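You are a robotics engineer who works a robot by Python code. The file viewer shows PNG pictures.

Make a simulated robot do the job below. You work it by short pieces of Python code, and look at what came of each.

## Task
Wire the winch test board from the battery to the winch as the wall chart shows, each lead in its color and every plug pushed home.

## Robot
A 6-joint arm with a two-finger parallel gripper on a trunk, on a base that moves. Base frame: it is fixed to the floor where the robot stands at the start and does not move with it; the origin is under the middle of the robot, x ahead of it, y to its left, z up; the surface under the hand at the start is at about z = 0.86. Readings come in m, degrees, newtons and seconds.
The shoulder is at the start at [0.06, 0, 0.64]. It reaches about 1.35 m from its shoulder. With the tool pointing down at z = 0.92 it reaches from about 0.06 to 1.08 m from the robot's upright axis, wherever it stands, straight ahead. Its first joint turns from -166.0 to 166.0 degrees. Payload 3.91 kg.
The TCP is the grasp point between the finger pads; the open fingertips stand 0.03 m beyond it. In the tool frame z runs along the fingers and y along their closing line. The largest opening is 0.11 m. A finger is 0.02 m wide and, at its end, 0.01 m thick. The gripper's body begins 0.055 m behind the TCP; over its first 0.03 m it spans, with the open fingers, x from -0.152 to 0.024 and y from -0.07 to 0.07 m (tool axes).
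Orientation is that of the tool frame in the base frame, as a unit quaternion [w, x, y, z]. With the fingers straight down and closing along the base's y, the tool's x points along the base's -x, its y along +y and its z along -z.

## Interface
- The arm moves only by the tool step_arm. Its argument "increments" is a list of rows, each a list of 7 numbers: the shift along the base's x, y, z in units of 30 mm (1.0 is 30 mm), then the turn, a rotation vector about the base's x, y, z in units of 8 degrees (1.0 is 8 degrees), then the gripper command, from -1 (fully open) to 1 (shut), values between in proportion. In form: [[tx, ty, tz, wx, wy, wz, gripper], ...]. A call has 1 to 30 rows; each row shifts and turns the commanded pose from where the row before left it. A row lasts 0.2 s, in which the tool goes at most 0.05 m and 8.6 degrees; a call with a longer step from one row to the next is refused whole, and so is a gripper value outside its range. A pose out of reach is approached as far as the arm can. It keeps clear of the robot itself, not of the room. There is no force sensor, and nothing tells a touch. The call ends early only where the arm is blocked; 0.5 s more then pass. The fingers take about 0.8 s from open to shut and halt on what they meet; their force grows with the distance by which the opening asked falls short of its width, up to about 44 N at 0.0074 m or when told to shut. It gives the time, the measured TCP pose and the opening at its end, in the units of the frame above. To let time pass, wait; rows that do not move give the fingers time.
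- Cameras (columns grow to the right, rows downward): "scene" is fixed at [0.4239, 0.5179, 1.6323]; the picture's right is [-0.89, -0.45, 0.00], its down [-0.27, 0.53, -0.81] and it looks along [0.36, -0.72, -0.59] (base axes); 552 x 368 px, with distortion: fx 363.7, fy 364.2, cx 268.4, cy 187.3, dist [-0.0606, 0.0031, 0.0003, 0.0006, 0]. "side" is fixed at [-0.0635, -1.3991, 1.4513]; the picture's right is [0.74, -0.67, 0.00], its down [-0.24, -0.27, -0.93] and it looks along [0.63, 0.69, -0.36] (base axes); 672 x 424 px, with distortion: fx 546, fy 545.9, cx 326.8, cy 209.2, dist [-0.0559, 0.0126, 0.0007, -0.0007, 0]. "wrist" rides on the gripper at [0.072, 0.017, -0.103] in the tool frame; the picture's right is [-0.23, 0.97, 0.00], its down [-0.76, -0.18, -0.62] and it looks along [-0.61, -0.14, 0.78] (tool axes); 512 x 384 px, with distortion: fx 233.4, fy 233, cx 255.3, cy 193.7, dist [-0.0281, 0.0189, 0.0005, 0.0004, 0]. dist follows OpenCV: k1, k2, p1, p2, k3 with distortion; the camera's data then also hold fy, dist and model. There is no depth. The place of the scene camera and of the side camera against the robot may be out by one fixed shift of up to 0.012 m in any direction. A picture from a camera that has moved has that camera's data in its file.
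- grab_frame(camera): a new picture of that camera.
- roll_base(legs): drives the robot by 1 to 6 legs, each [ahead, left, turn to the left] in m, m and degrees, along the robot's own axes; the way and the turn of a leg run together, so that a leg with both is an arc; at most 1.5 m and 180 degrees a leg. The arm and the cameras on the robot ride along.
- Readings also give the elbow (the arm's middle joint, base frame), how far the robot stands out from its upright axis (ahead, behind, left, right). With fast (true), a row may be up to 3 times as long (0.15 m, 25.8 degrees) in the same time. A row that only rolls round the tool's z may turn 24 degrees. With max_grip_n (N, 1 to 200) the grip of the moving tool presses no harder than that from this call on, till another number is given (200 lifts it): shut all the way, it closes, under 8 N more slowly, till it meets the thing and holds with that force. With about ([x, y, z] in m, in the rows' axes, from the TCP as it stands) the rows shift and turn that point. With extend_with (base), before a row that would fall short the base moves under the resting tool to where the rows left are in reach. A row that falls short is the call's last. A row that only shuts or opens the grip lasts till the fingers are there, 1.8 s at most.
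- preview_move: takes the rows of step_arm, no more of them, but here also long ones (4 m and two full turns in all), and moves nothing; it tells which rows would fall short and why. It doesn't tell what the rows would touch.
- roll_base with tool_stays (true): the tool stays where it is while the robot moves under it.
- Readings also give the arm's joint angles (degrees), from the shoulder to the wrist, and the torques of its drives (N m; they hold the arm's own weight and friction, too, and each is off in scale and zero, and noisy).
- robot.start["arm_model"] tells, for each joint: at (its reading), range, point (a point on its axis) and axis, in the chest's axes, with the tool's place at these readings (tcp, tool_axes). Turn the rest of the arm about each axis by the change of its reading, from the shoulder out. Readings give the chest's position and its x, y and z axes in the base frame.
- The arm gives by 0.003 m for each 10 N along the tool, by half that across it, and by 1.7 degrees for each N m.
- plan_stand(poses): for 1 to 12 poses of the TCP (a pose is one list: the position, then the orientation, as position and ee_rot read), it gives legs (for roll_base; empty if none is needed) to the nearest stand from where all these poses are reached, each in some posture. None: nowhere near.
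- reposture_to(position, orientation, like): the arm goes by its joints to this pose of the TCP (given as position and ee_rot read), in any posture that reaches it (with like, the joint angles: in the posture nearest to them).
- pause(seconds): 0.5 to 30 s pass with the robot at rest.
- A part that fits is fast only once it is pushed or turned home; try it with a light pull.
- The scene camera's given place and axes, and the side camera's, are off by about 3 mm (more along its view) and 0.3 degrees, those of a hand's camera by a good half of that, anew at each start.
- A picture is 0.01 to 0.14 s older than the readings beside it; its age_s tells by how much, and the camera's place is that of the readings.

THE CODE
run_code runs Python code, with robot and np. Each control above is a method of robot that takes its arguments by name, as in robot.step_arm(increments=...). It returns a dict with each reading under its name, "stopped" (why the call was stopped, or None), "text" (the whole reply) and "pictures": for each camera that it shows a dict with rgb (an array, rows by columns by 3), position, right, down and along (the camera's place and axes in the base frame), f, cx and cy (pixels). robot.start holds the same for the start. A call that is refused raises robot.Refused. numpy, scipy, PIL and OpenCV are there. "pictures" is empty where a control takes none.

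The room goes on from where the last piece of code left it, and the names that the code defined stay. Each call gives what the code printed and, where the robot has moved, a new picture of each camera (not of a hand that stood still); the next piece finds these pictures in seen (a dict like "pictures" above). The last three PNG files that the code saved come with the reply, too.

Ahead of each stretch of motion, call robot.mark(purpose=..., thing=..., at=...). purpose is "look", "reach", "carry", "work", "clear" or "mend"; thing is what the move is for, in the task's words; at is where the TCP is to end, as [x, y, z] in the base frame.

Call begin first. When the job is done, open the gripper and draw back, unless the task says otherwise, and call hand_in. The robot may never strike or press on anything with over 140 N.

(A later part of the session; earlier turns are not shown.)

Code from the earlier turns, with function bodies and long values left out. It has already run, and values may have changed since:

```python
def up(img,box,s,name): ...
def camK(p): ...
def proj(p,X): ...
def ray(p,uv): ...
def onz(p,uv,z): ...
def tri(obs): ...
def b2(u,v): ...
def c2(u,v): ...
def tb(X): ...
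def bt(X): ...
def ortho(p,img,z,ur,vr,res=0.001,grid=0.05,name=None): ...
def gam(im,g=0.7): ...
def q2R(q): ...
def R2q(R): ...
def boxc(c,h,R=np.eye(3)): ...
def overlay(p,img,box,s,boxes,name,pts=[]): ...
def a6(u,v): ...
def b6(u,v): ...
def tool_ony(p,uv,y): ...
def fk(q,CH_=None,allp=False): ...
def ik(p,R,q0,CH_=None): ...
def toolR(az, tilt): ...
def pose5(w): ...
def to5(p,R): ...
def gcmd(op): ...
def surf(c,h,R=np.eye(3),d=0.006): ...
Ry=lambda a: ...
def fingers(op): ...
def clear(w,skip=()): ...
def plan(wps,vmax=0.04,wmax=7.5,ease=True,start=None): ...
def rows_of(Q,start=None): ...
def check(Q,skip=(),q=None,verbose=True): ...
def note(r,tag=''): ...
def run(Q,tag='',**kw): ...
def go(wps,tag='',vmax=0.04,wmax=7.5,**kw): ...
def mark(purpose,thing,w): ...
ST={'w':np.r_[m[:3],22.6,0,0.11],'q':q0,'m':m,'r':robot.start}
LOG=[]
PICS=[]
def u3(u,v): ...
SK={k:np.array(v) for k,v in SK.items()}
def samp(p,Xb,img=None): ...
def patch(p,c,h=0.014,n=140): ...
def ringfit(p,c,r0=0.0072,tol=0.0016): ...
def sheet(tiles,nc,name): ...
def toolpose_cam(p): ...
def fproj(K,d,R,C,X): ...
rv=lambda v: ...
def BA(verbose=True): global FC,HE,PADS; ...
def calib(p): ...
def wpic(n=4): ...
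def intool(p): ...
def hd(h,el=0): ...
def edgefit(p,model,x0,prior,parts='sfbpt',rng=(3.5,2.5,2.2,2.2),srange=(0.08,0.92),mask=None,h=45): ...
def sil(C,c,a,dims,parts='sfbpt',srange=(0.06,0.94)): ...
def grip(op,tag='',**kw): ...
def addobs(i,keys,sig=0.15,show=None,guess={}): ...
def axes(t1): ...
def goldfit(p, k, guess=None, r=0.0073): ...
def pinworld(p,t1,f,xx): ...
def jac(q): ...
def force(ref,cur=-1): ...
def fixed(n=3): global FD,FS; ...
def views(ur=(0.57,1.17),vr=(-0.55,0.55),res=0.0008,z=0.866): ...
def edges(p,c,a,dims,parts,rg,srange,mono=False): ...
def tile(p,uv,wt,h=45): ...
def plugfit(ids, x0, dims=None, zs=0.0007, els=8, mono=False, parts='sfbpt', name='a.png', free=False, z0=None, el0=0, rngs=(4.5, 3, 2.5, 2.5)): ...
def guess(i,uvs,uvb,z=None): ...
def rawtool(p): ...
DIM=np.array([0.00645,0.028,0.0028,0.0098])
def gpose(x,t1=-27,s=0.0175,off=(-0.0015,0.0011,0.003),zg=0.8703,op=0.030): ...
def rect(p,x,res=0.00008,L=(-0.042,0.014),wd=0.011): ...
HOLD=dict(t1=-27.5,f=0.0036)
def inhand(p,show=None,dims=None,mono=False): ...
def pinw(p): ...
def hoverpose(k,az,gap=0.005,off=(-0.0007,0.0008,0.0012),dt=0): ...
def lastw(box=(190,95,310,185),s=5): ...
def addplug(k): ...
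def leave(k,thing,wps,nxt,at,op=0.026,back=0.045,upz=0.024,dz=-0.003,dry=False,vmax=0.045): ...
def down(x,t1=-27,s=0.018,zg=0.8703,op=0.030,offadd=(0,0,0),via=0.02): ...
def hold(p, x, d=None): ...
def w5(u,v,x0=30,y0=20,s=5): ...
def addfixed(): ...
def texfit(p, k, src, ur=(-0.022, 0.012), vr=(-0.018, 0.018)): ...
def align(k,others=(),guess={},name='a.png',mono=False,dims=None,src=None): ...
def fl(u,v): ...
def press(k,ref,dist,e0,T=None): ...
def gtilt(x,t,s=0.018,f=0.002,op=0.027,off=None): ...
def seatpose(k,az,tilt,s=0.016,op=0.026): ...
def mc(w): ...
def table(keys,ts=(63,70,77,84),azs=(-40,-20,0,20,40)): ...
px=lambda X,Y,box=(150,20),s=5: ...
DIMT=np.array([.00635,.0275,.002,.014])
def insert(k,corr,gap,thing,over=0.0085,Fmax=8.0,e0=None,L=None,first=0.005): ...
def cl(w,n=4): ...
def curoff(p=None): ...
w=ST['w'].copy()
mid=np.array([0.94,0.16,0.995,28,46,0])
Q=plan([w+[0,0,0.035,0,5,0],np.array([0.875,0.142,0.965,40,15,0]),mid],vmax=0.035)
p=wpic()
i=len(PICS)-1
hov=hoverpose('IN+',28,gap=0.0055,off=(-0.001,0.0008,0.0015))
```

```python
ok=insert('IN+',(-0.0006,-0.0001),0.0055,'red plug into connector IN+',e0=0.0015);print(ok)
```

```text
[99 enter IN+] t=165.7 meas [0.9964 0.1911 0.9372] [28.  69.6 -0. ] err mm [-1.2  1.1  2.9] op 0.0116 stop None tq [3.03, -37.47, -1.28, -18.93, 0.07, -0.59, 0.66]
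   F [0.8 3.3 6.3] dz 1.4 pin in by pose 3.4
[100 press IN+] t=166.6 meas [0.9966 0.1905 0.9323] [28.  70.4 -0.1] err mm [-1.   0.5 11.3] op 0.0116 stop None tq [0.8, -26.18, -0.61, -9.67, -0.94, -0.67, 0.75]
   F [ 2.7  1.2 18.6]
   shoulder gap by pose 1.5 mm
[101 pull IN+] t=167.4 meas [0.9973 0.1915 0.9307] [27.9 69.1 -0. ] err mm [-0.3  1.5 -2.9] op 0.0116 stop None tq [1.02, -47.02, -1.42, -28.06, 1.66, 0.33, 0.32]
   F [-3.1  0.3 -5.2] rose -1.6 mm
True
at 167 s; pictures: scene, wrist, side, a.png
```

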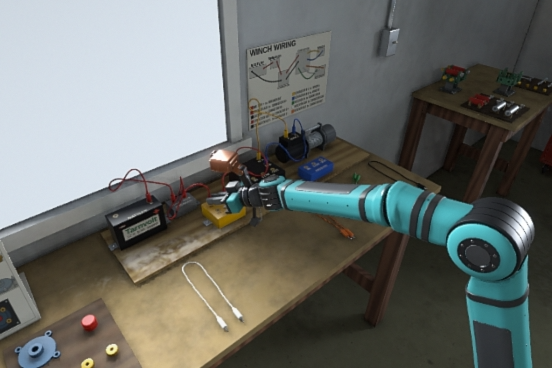

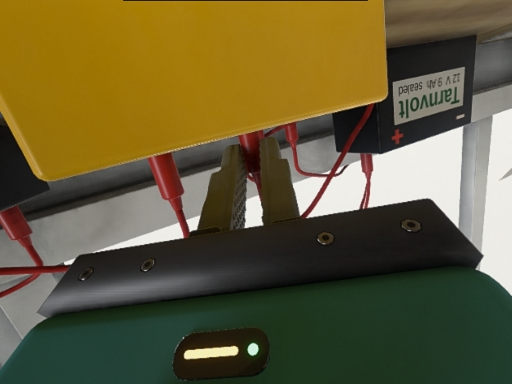

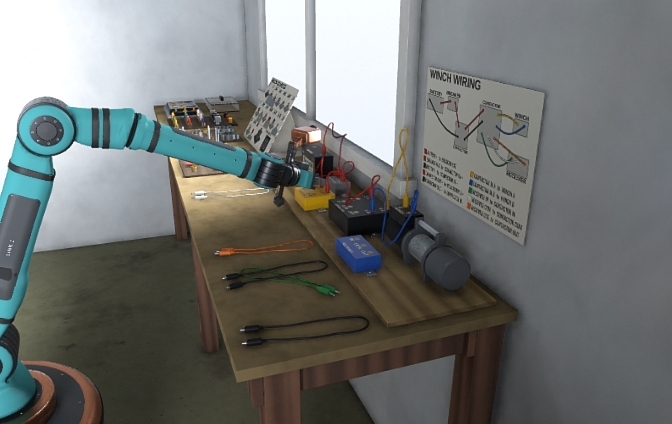

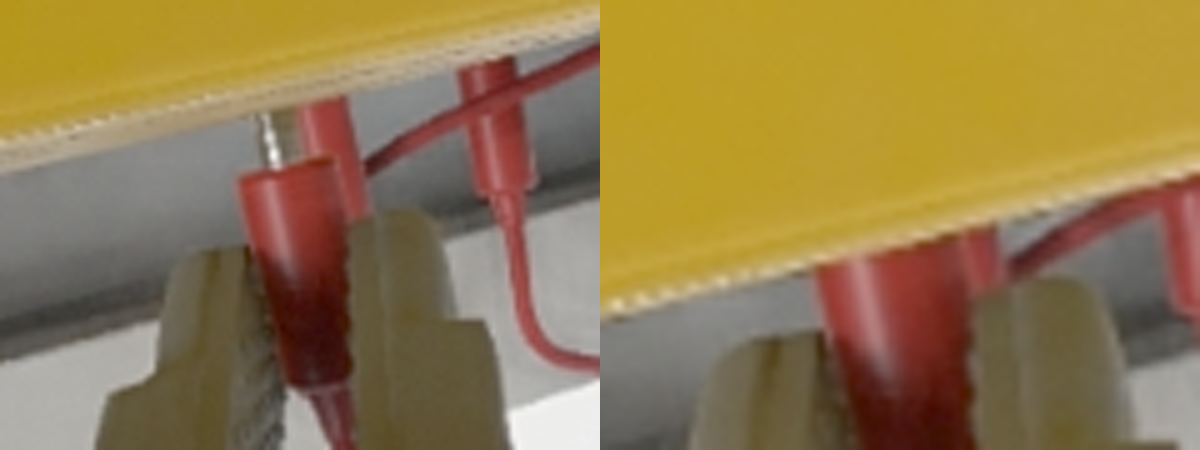

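```python
views((0.60,0.92),(-0.40,0.02),0.0004)
up(gam(FS['rgb'],.75),(290,165,400,250),10,'c.png')
```

```text
at 167 s; pictures: a.png, b.png, c.png
```

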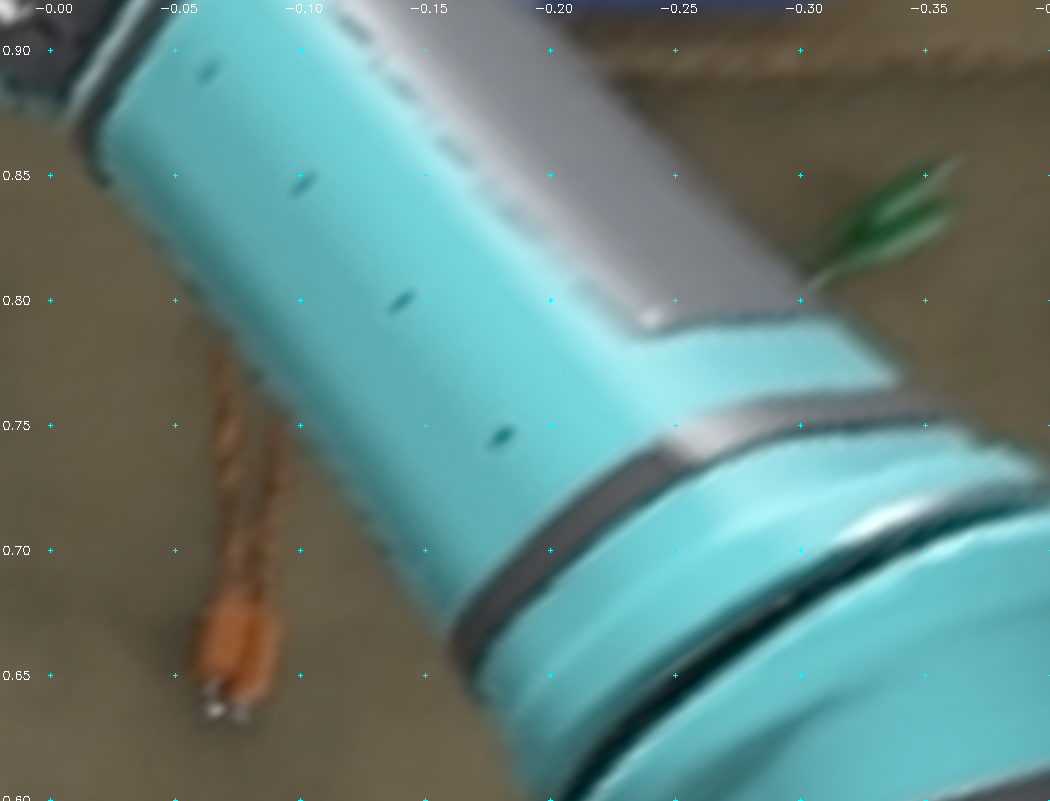

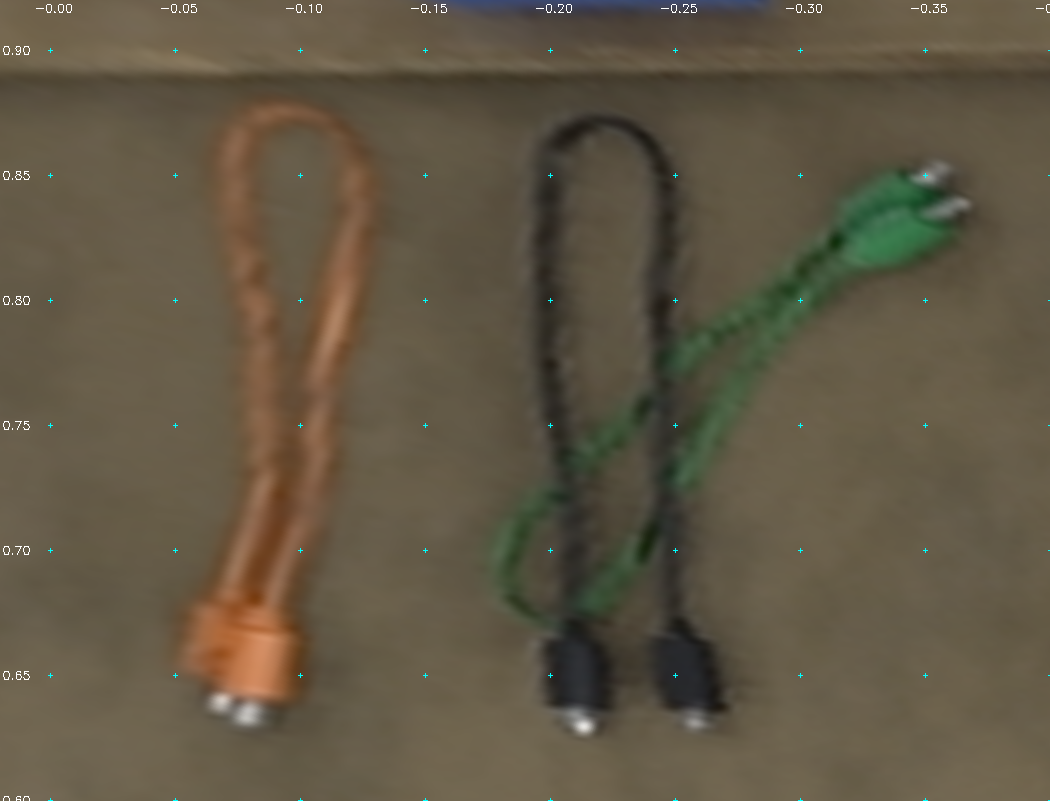

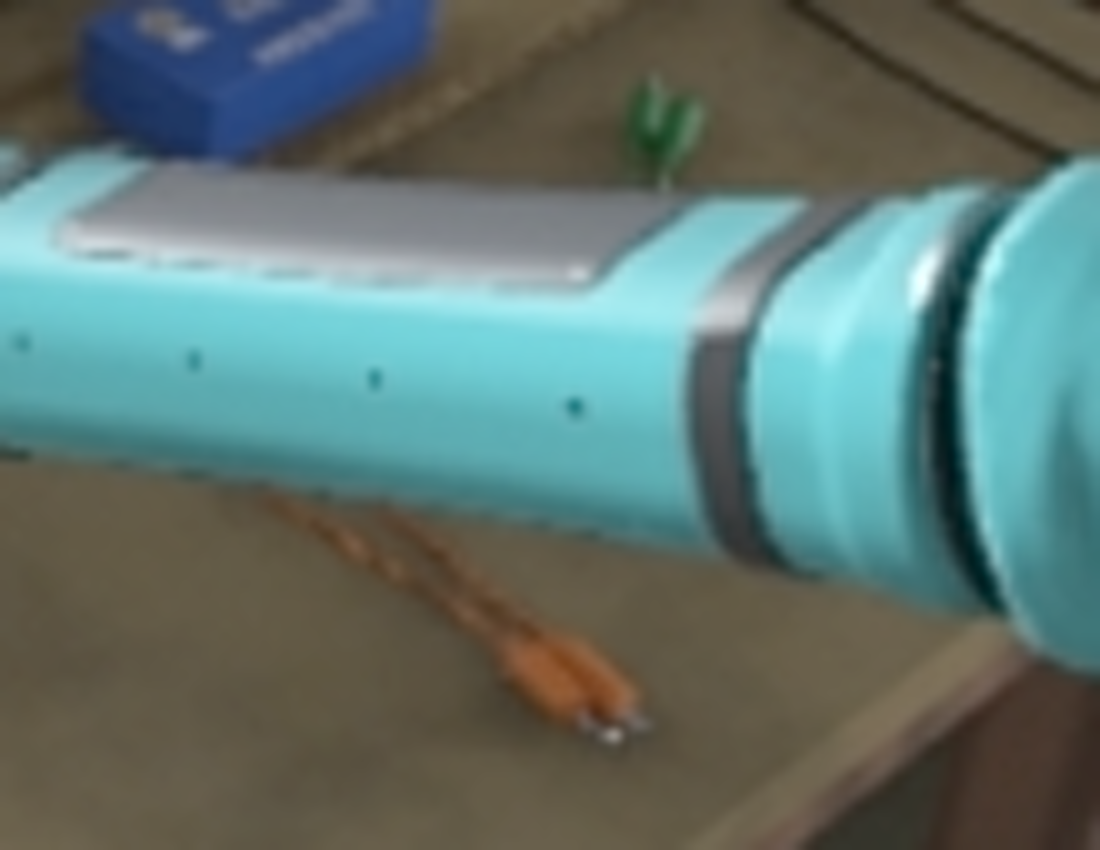

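```python
view=np.array([0.668,-0.076,0.935,-3,-8,0.024])
wps=[np.array([0.85,0.09,1.0,18,40,0.024]),np.array([0.71,-0.04,0.98,2,8,0.024]),view]
leave('IN+','red plug in connector IN+',wps,'orange lead plug',np.array([0.657,-0.079,0.8703,-3,-27,0.02]),op=0.023,dz=-0.003,upz=0.028,dry=True)
leave('IN+','red plug in connector IN+',wps,'orange lead plug',np.array([0.657,-0.079,0.8703,-3,-27,0.02]),op=0.023,dz=-0.003,upz=0.028,vmax=0.042)
p=wpic();up(gam(p['rgb']),(150,20,370,185),5,'a.png')
```

```text
14 rows; clearance [((0.0084, 0), ('fing', 'pIN+')), ((0.0151, 0), ('fing', 'pOUT+')), ((0.0177, 0), ('fing', 'conn')), ((0.0344, 0), ('cam', 'table')), ((0.0687, 13), ('fing', 'table'))] 
  q end [31.  6.  0. 95. -1. 87. -6.] max dq [ 2.  3.  0.  2. 21.  7. 21.]
14 rows; clearance [((0.0076, 0), ('fing', 'pIN+')), ((0.0145, 0), ('fing', 'pOUT+')), ((0.0172, 0), ('fing', 'conn')), ((0.0336, 0), ('cam', 'table')), ((0.0687, 13), ('fing', 'table'))] 
  q end [31.  6.  0. 95. -1. 87. -6.] max dq [ 2.  3.  0.  2. 22.  7. 22.]
[102 open] t=168.2 meas [0.9971 0.1901 0.9304] [27.9 69.3  0.2] err mm [-0.5  0.1 -0.2] op 0.0239 stop None tq [0.72, -42.24, -1.43, -23.89, 0.87, 0.15, 0.45]
[103 view] t=171.8 meas [ 0.6664 -0.0762  0.9359] [-3.2 -8.4 -0.3] err mm [-1.6 -0.2  0.9] op 0.0239 stop None tq [0.54, -29.49, -1.31, -23.07, 0.43, -0.16, 0.42]
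pic 65
   cam-cmd [-1.7 -0.3  1.5] [-0.22 -0.32 -0.24]
at 172 s; pictures: scene, wrist, side, a.png
```

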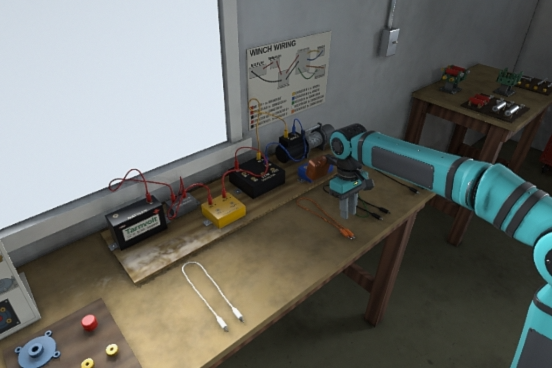

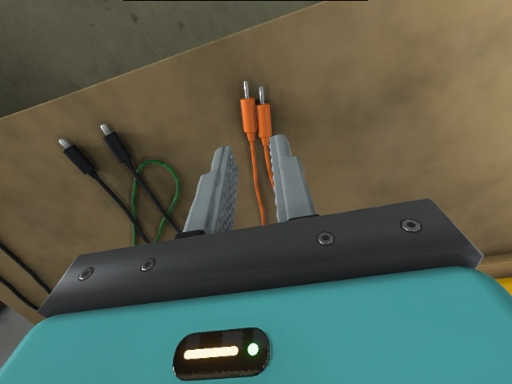

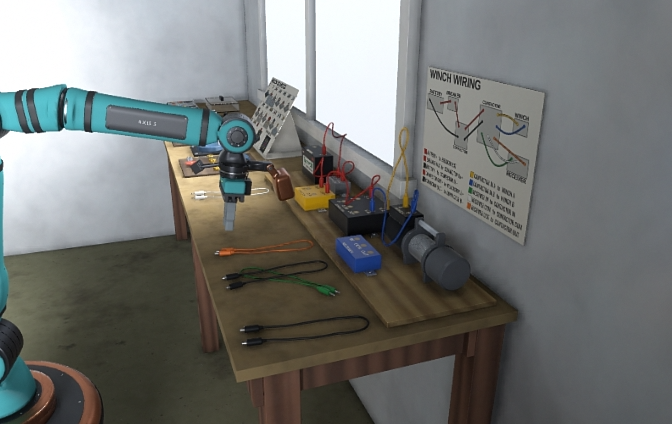

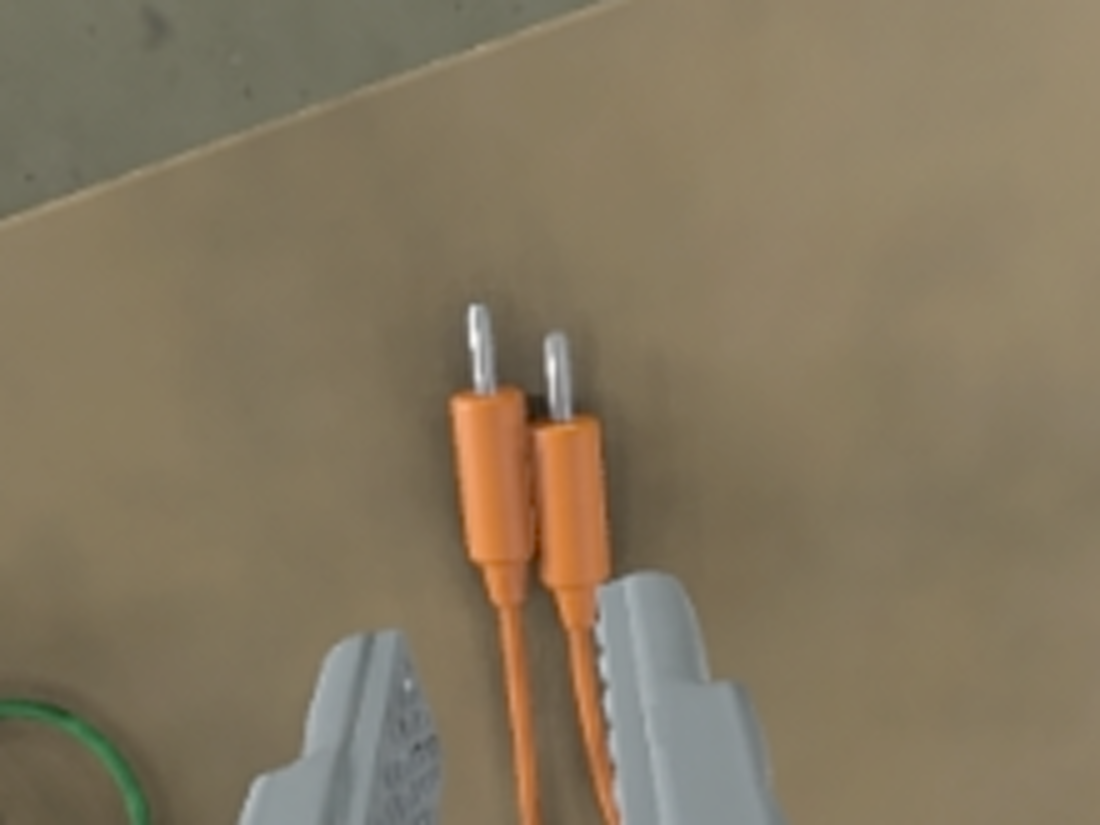

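```python
i=65
xo1,_=plugfit([i],guess(i,px(486,395),px(502,560)),els=0.3,name='a.png',dims=DIMT);print(xo1)
xo2,_=plugfit([i],guess(i,px(563,422),px(576,586)),els=0.3,name='b.png',dims=DIMT);print(xo2)
a=hd(xo1[3]);b=hd(xo1[3]+90);r=xo2[:3]-xo1[:3];print('rel along %.1f lateral %.1f'%(r@a*1e3,r@b*1e3))
```

```text
plug [ 0.6402 -0.0763  0.8659] head 170.1 el -0.0 sd [0.5 0.5 0.7 0.4 0.3] dims [ 7.42 27.35  2.04 13.92] d [ 0.   0.  -0.1] res 0.17
[  0.6402  -0.0763   0.8659 170.1461  -0.0165]
plug [ 0.6484 -0.0655  0.8659] head 170.3 el -0.0 sd [0.5 0.5 0.7 0.4 0.3] dims [ 5.45 27.46  2.09 14.35] d [ 0.  0. -0.] res 0.21
[  0.6484  -0.0655   0.8659 170.2885  -0.0144]
rel along -6.2 lateral -12.0
(op)
at 172 s; pictures: a.png, b.png
```

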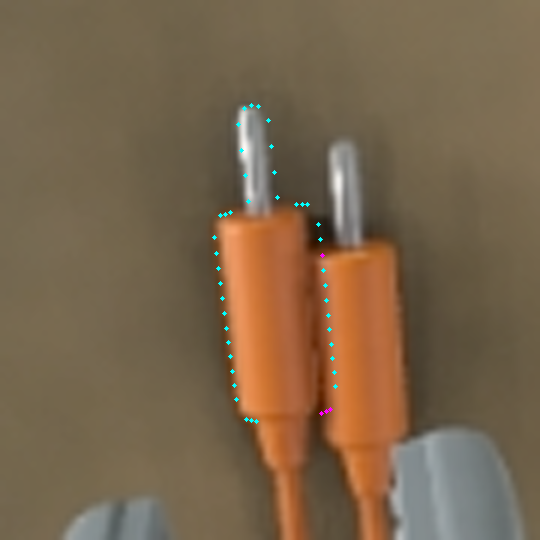

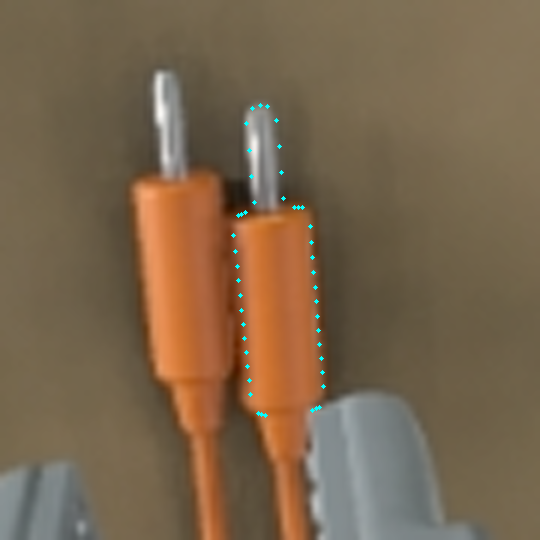

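```python
xo1=np.array([0.6400,-0.0770,0.866,170.2,0])
p=down(xo1,t1=-27,s=-0.022,zg=0.8712,op=0.018,offadd=(0.0008,0.0003,0),via=0.025)
j=len(PICS)-1
up(gam(p['rgb']),(190,100,320,235),7,'a.png')
```

```text
grasp cmd [  0.6193  -0.0733   0.8697  -9.8    -27.       0.018 ]
6 rows; clearance [((0.0007, 5), ('fing', 'table')), ((0.0209, 5), ('brk', 'table')), ((0.0701, 5), ('body', 'table')), ((0.0908, 5), ('brk', 'board'))] 
  q end [ 32.  10.   0. 100.   0.  97.   0.] max dq [0. 1. 0. 1. 0. 3. 2.]
[104 at] t=173.5 meas [ 0.6181 -0.073   0.8715] [ -9.7 -27.1  -0.4] err mm [-1.1  0.3  1.8] op 0.0186 stop None tq [0.76, -31.9, -0.91, -21.89, 0.44, 0.36, 0.53]
pic 66
   cam-cmd [-1.2  0.9  1.7] [ 0.13 -0.06 -0.34]
at 173 s; pictures: scene, wrist, side, a.png
```

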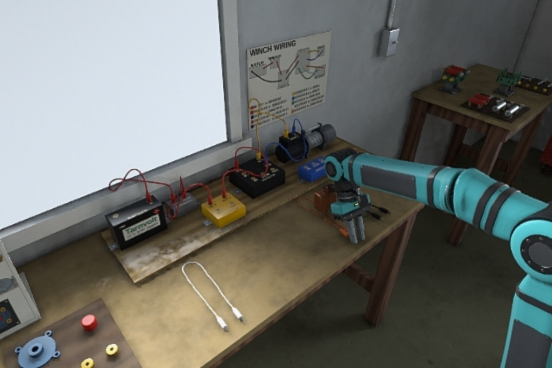

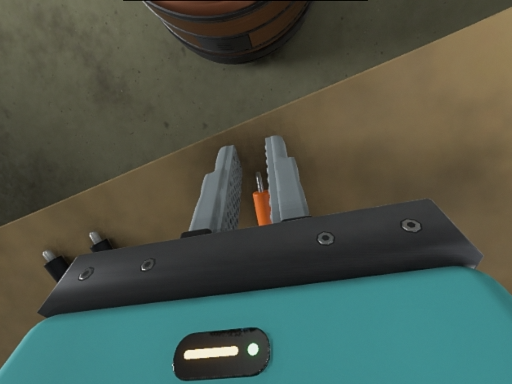

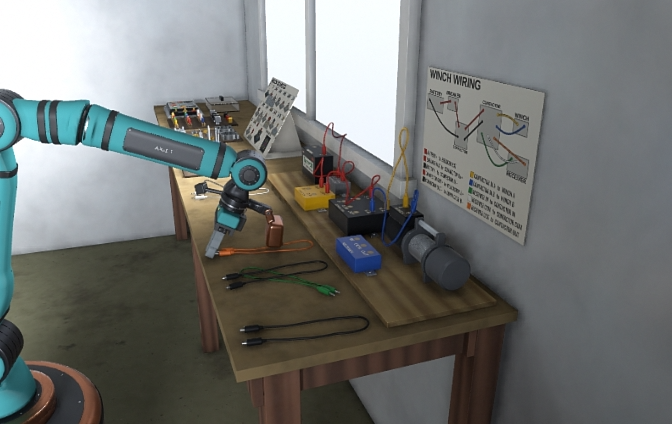

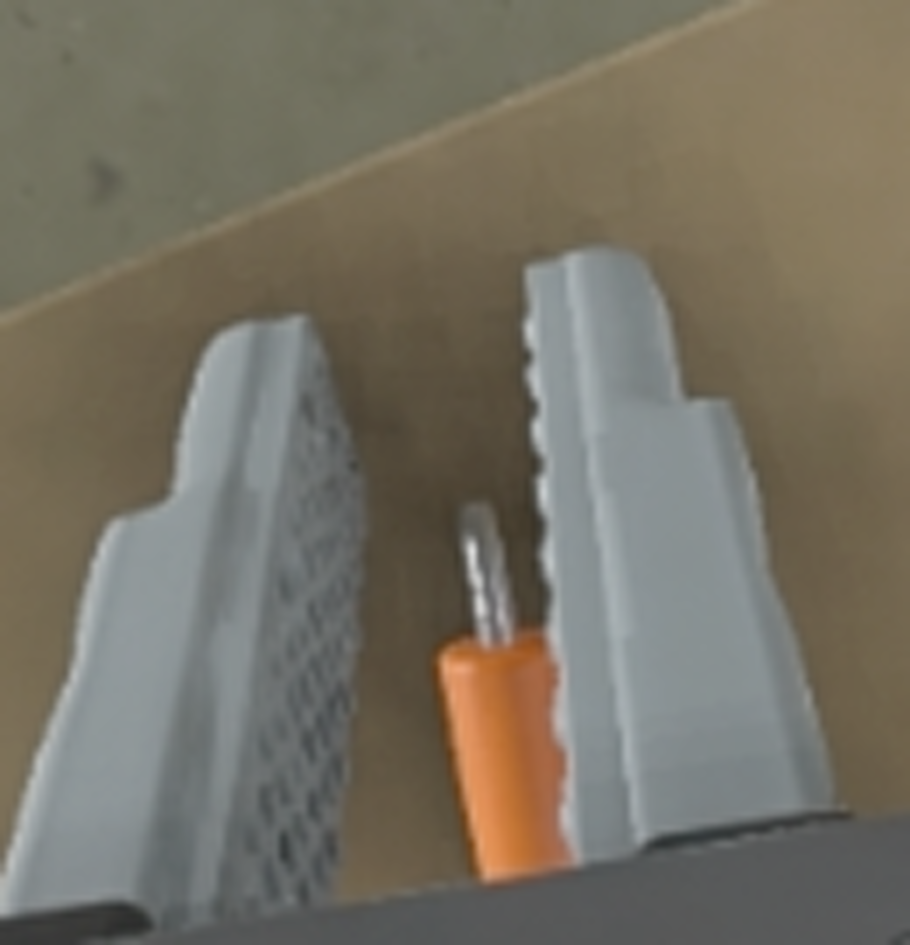

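```python
pp=[tb(onz(p,px(X,Y,(190,100),7),0.866)) for X,Y in((476,505),(497,645))]
c=p['c'];G=c[:3];b=hd(c[3]+90);a=hd(c[3])
for q in pp: print(q,'along %.1f left %.1f'%((q-G)@a*1e3,(q-G)@b*1e3))
print(c)
```

```text
[ 0.6276 -0.0735  0.866 ] along 9.6 left 0.6
[ 0.6409 -0.0765  0.866 ] along 23.2 left -0.2
[  0.6181  -0.0724   0.8714  -9.6706 -27.0571  -0.3445]
at 173 s; pictures: none, as the robot has not moved
```

```python
w=ST['w'].copy();dv=0.041*hd(w[3])
Q=np.array([w+np.r_[dv*f+[0,0,0.0008],0,0,0] for f in(0.2,0.45,0.7,0.9,1.0)]);check(Q)
run(Q,'slide');print(force(len(LOG)-2));p=wpic();up(gam(p['rgb']),(190,80,330,235),6,'a.png')
```

```text
5 rows; clearance [((0.0015, 0), ('fing', 'table')), ((0.0217, 0), ('brk', 'table')), ((0.0616, 4), ('brk', 'board')), ((0.0709, 0), ('body', 'table'))] 
  q end [32. 14.  0. 95.  0. 98.  0.] max dq [0. 1. 0. 1. 0. 0. 0.]
[105 slide] t=174.8 meas [ 0.6607 -0.0801  0.8713] [ -9.7 -27.1  -0.4] err mm [1.  0.2 0.8] op 0.0186 stop None tq [0.64, -36.24, -1.54, -22.44, 0.42, 0.58, 0.5]
[ 1.8 -0.4 -4.7]
pic 67
   cam-cmd [0.7 1.5 1.8] [ 0.11 -0.02 -0.39]
at 175 s; pictures: scene, wrist, side, a.png
```

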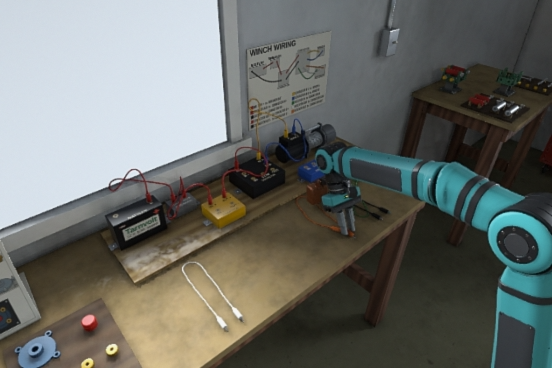

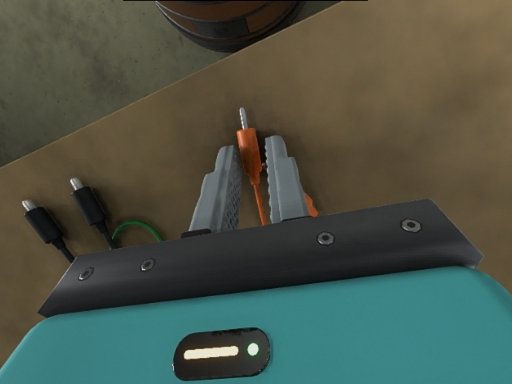

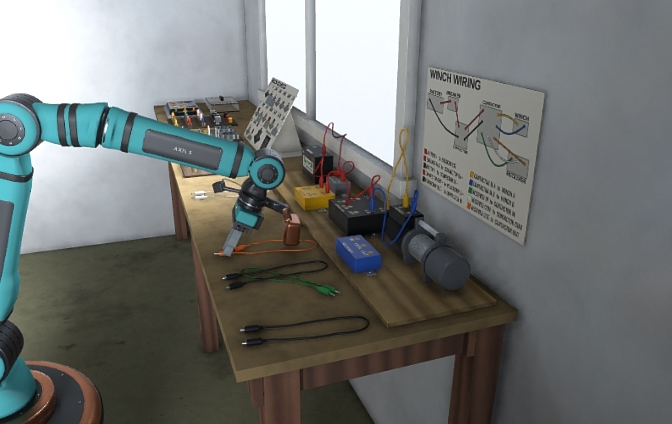

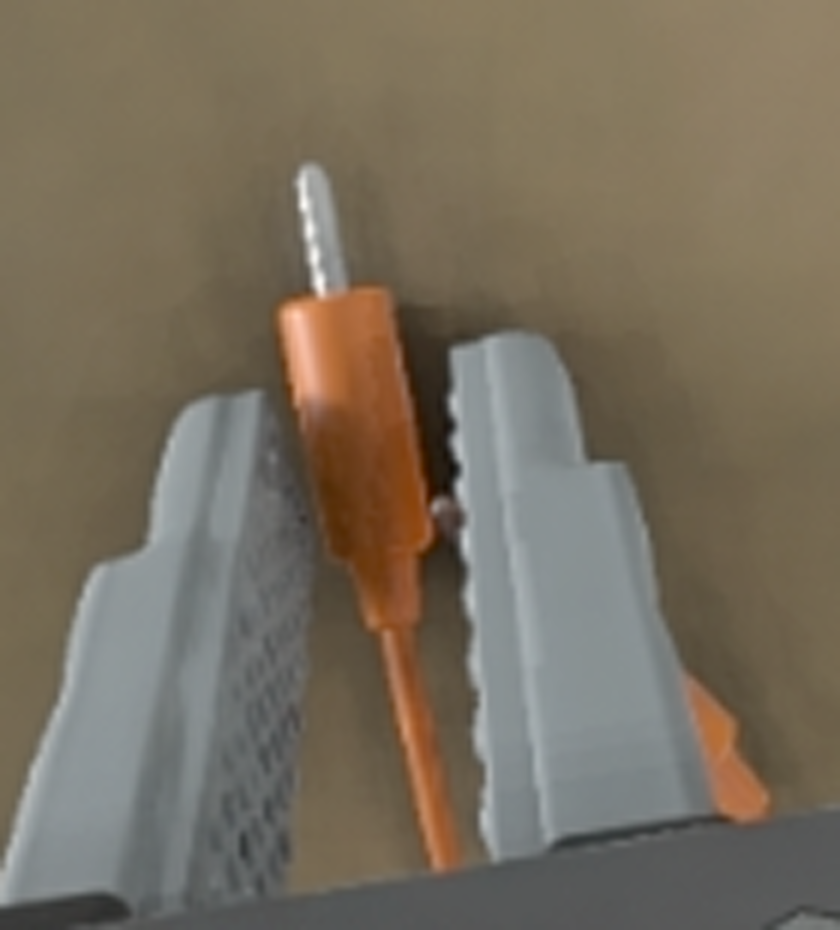

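```python
j=67
x,dd=plugfit([j],guess(j,px(335,297,(190,80),6),px(380,552,(190,80),6)),els=0.3,dims=DIMT,name='b.png');hold(p,x)
c=p['c'];G=c[:3];b=hd(c[3]+90);a=hd(c[3])
for X,Y in((438,500),(445,512),(460,530),(738,725),(765,805)):
    q=tb(onz(p,px(X,Y,(190,80),6),0.8662));print(q,'along %.1f left %.1f'%((q-G)@a*1e3,(q-G)@b*1e3))
up(gam(p['rgb'],0.6),(235,140,295,195),16,'a.png')
F=fingers(0.0186);print(type(F), np.shape(F))
F=np.array(F);print(F.min(0),F.max(0))
```

```text
plug [ 0.6413 -0.0776  0.8664] head 169.5 el 0.0 sd [0.5 0.5 0.9 0.3 0.3] dims [ 6.29 27.93  1.99 13.84] d [-0.  -0.   0.2] res 0.2
hold t1 -27.0 f 6.0 s 19.0 y -2.0 yaw 0.8
[ 0.6657 -0.0747  0.8662] along 4.6 left 4.9
[ 0.6672 -0.0745  0.8662] along 6.0 left 5.4
[ 0.6697 -0.0737  0.8662] along 8.3 left 6.6
[ 0.7008 -0.0526  0.8662] along 35.4 left 32.7
[ 0.7106 -0.0527  0.8662] along 45.1 left 34.2
<class 'numpy.ndarray'> (440, 3)
[-0.01   -0.0243 -0.055 ] [0.01   0.0243 0.03  ]
at 175 s; pictures: b.png, a.png
```

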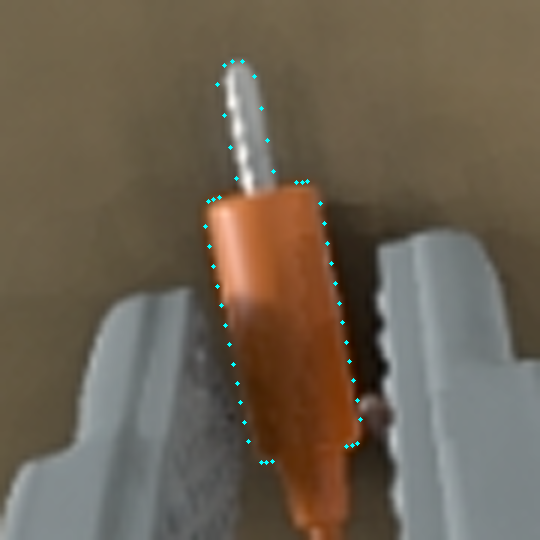

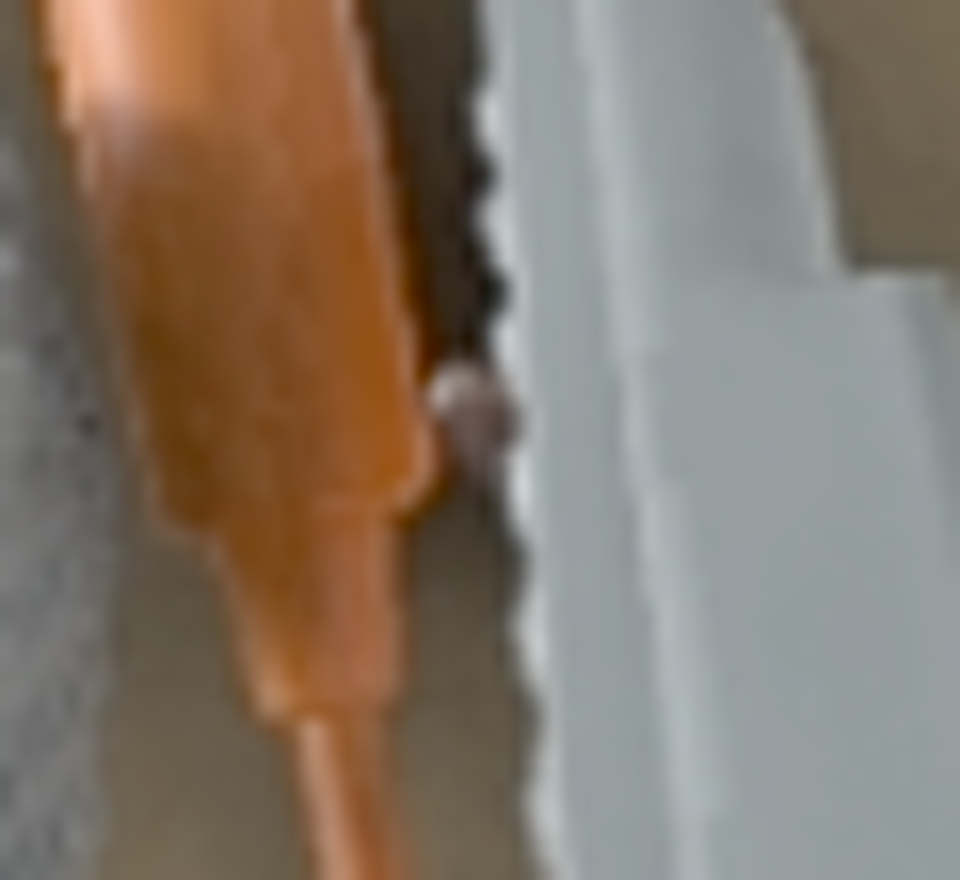

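```python
w=ST['w'].copy()
w1=w+np.r_[-0.0038*hd(w[3])-0.0006*hd(w[3]+90)+[0,0,-0.0017],0,0,0]
run(np.array([w1]),'at');p=wpic();j=len(PICS)-1
x,dd=plugfit([j],x,els=0.3,dims=DIMT,name=None);hold(p,x)
c=p['c'];G=c[:3];print(c)
up(gam(p['rgb'],0.6),(220,105,310,195),10,'a.png')
```

```text
[106 at] t=175.5 meas [ 0.656  -0.0803  0.8708] [ -9.7 -27.1  -0.4] err mm [ 0.2 -0.1  2. ] op 0.0186 stop None tq [0.26, -34.81, -1.61, -21.9, 0.36, 0.37, 0.43]
pic 68
   cam-cmd [-0.2 -0.   2.1] [ 0.09 -0.03 -0.37]
plug [ 0.6405 -0.0781  0.8664] head 169.8 el -0.0 sd [0.5 0.5 0.9 0.3 0.3] dims [ 6.08 28.07  2.02 13.83] d [-0.  -0.   0.2] res 0.13
hold t1 -27.0 f 4.5 s 15.3 y -0.4 yaw 0.4
[  0.6556  -0.0803   0.8709  -9.7112 -27.0287  -0.3741]
at 176 s; pictures: scene, wrist, side, a.png
```

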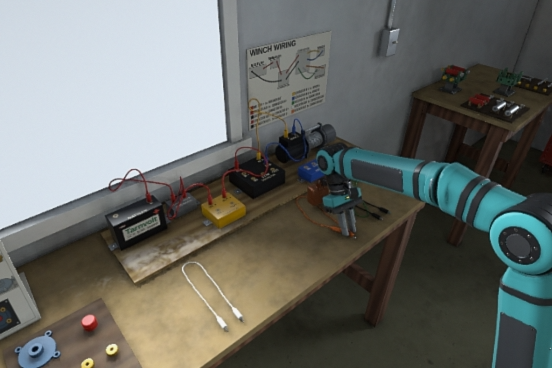

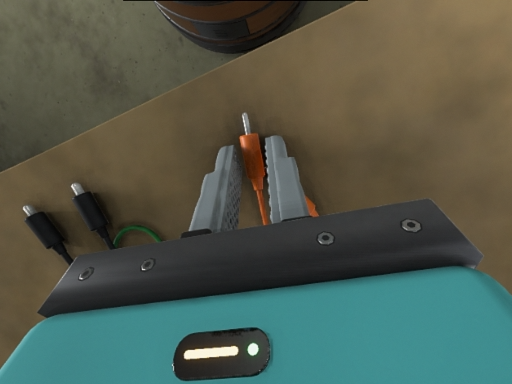

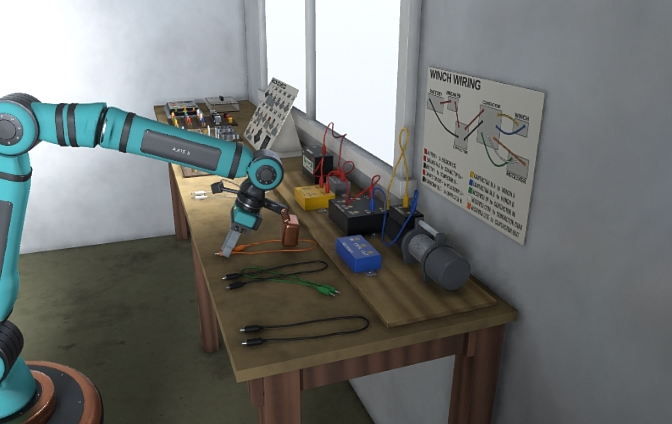

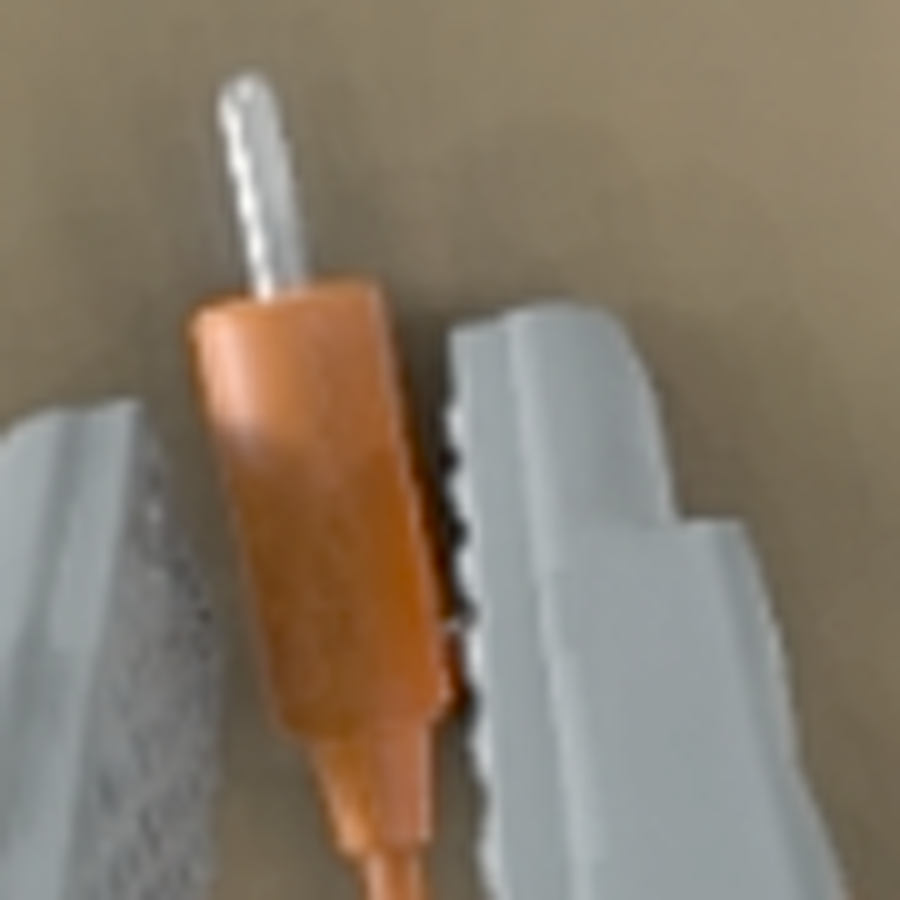

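```python
grip(0,'close');p=wpic();inhand(p,dims=DIMT);up(gam(p['rgb'],0.6),(220,105,330,225),8,'a.png')
```

```text
[107 close] t=176.2 meas [ 0.6557 -0.0798  0.8693] [ -9.8 -27.1  -0.4] err mm [-0.1  0.4  0.5] op 0.0106 stop None tq [0.38, -35.78, -1.34, -21.71, 0.43, 0.29, 0.46]
pic 69
   cam-cmd [-0.5  0.8  1.1] [ 0.08 -0.1  -0.4 ]
in hand s 15.4 y -0.2
at 176 s; pictures: scene, wrist, side, a.png
```

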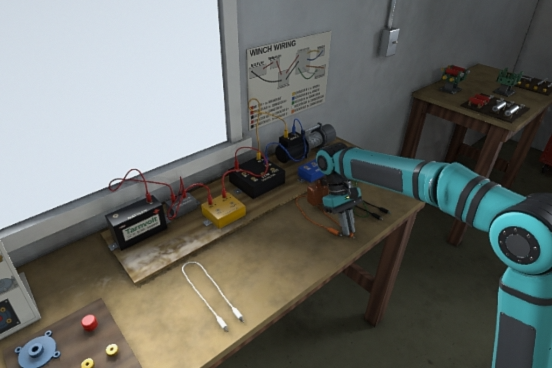

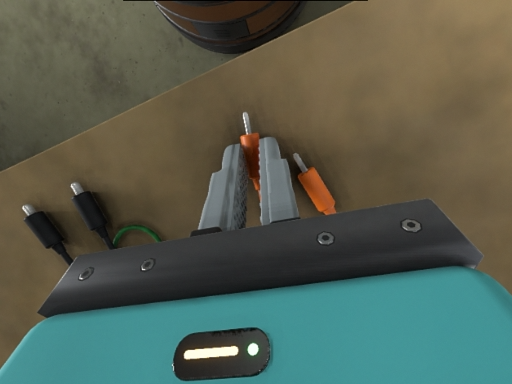

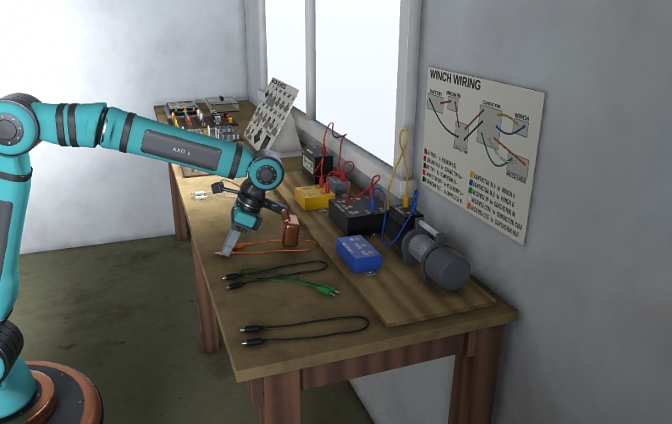

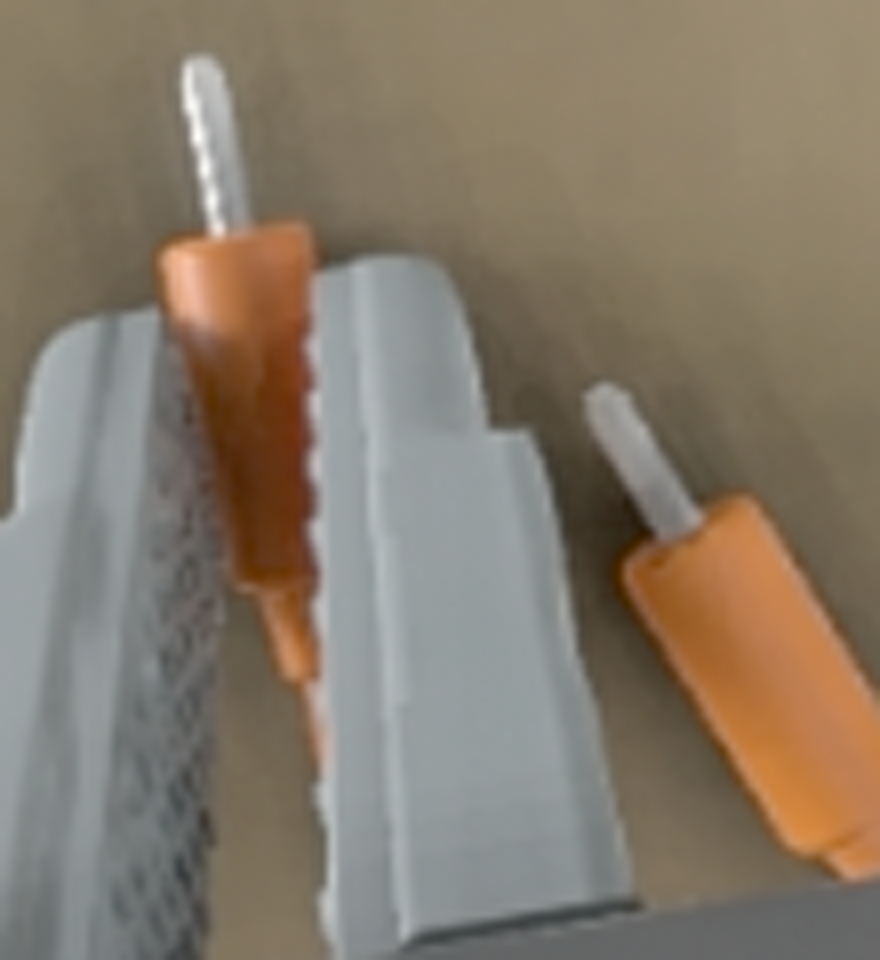

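```python
DIMK=DIM.copy();DIMT=np.array([.0061,.028,.002,.0139]);DIM[:]=DIMT
HOLD['f']=0.004;HOLD['t1']=-27.05
w=ST['w'].copy();mid=np.array([0.94,-0.088,1.005,12,44,0])
Q=plan([w+[0.002,0,0.035,0,3,0],np.array([0.77,-0.09,0.975,0,5,0]),mid],vmax=0.04);check(Q)
mark('carry','orange lead plug to contactor OUT',seatpose('cOUT',12,63));run(Q,'midcOUT');p=wpic();i=len(PICS)-1
inhand(p)
overlay(p,gam(p['rgb']),(120,10,380,205),4.5,[],'a.png',[bt(SK[k]) for k in('cIN','cCOM','cOUT','B-')])
```

```text
12 rows; clearance [((0.0177, 0), ('fing', 'table')), ((0.0408, 0), ('brk', 'table')), ((0.0762, 11), ('fing', 'cont')), ((0.0788, 0), ('brk', 'board')), ((0.0832, 0), ('brk', 'recv'))] 
  q end [ 34.  15.   0.  84.  24.  43. -35.] max dq [0. 2. 0. 3. 6. 7. 6.]
[108 midcOUT] t=179.2 meas [ 0.9397 -0.0879  1.0065] [11.9 43.7  0.1] err mm [-0.3  0.1  1.5] op 0.0106 stop None tq [0.89, -38.38, -1.25, -24.13, 0.81, -1.0, 0.55]
pic 70
   cam-cmd [-0.6  0.   0.9] [-0.1  -0.22  0.07]
in hand s 15.3 y -0.0
at 179 s; pictures: scene, wrist, side, a.png
```

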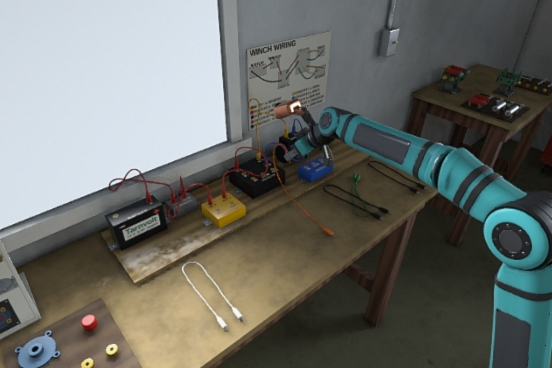

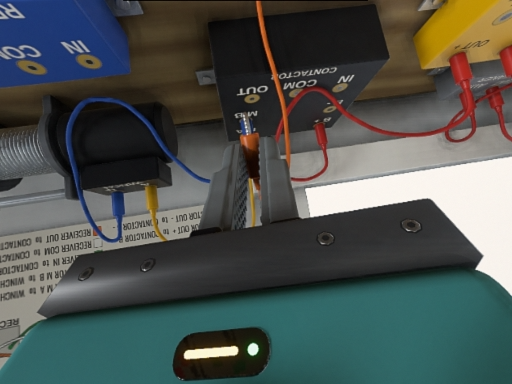

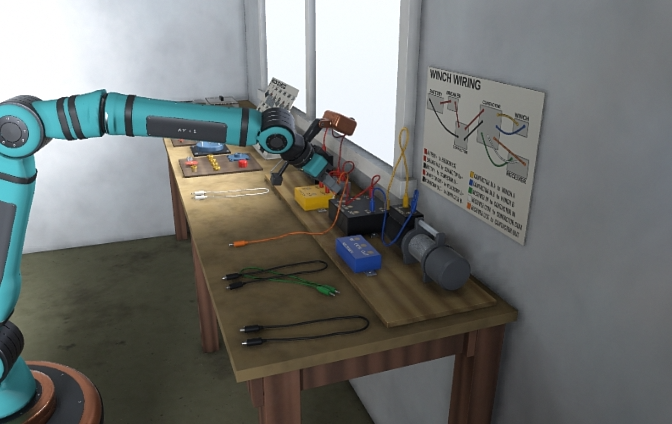

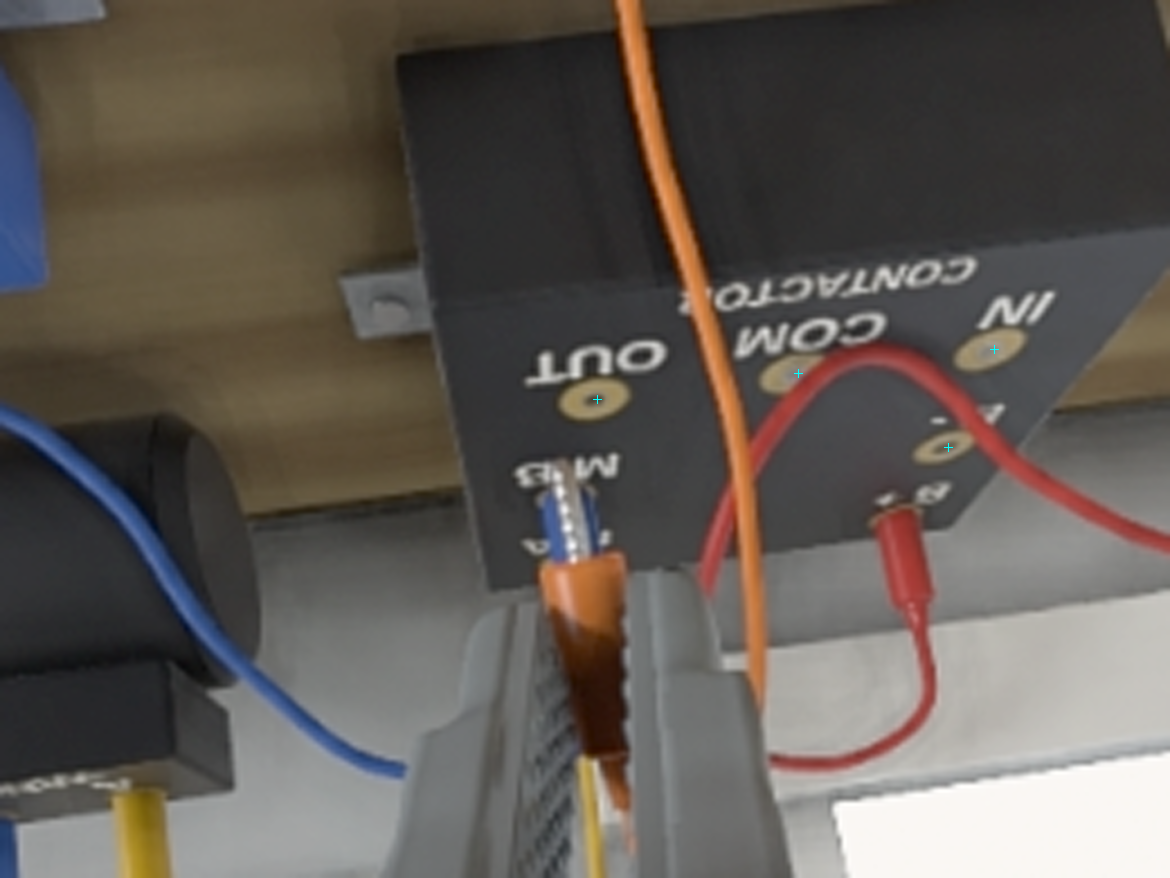

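```python
addobs(i,['cOUT','cIN','rIN','rCOM'],show='b.png');BA(False)
hov=hoverpose('cOUT',12,gap=0.006,off=(-0.0008,0.0008,0.0012));print(hov)
Q=plan([hov+np.r_[-0.010*hd(12)+[0,0,0.018],0,-4,0],hov],vmax=0.022,wmax=7);check(Q);run(Q,'hovcOUT');wpic();d=align('cOUT',['cIN'])
```

```text
70 cOUT d mm [ 0.1 -0.7  0. ] r 7.36 e 0.07
70 cIN d mm [-0.1 -1.1  0. ] r 7.31 e 0.08
70 rIN d mm [ 0.4 -0.4  0. ] r 7.47 e 0.11
70 rCOM d mm [ 0.4 -0.4  0. ] r 7.43 e 0.11
[ 1.0013 -0.0756  0.9613 12.     62.95    0.    ]
6 rows; clearance [((0.0231, 5), ('fing', 'cont')), ((0.0287, 5), ('fing', 'pMB')), ((0.0703, 5), ('body', 'recv')), ((0.0705, 5), ('fing', 'pMA')), ((0.0728, 4), ('fing', 'winch'))] 
  q end [ 33.  18.   0.  90.  63.  23. -71.] max dq [ 0.  1.  0.  2. 10.  5. 10.]
[109 hovcOUT] t=180.9 meas [ 0.9988 -0.0746  0.9627] [11.9 63.  -0.1] err mm [-2.6  0.9  1.5] op 0.0106 stop None tq [0.54, -41.6, -1.58, -24.91, 0.83, -0.48, 0.57]
pic 71
   cam-cmd [-2.6  1.2  1.8] [-0.07  0.03 -0.09]
in hand s 14.9 y -0.3
cOUT [241.3 101.8] [0.4 0.2]
cIN [373.2  76.1] [ 0.6 -0.1]
socket [ 1.0044 -0.0739  0.9273] tip-socket mm [-1.5 -0.1  6.8] fwd -1.5 left 0.2 axis [ 0.001 -0.001 -1.   ]
at 181 s; pictures: scene, wrist, side, b.png, a.png
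```

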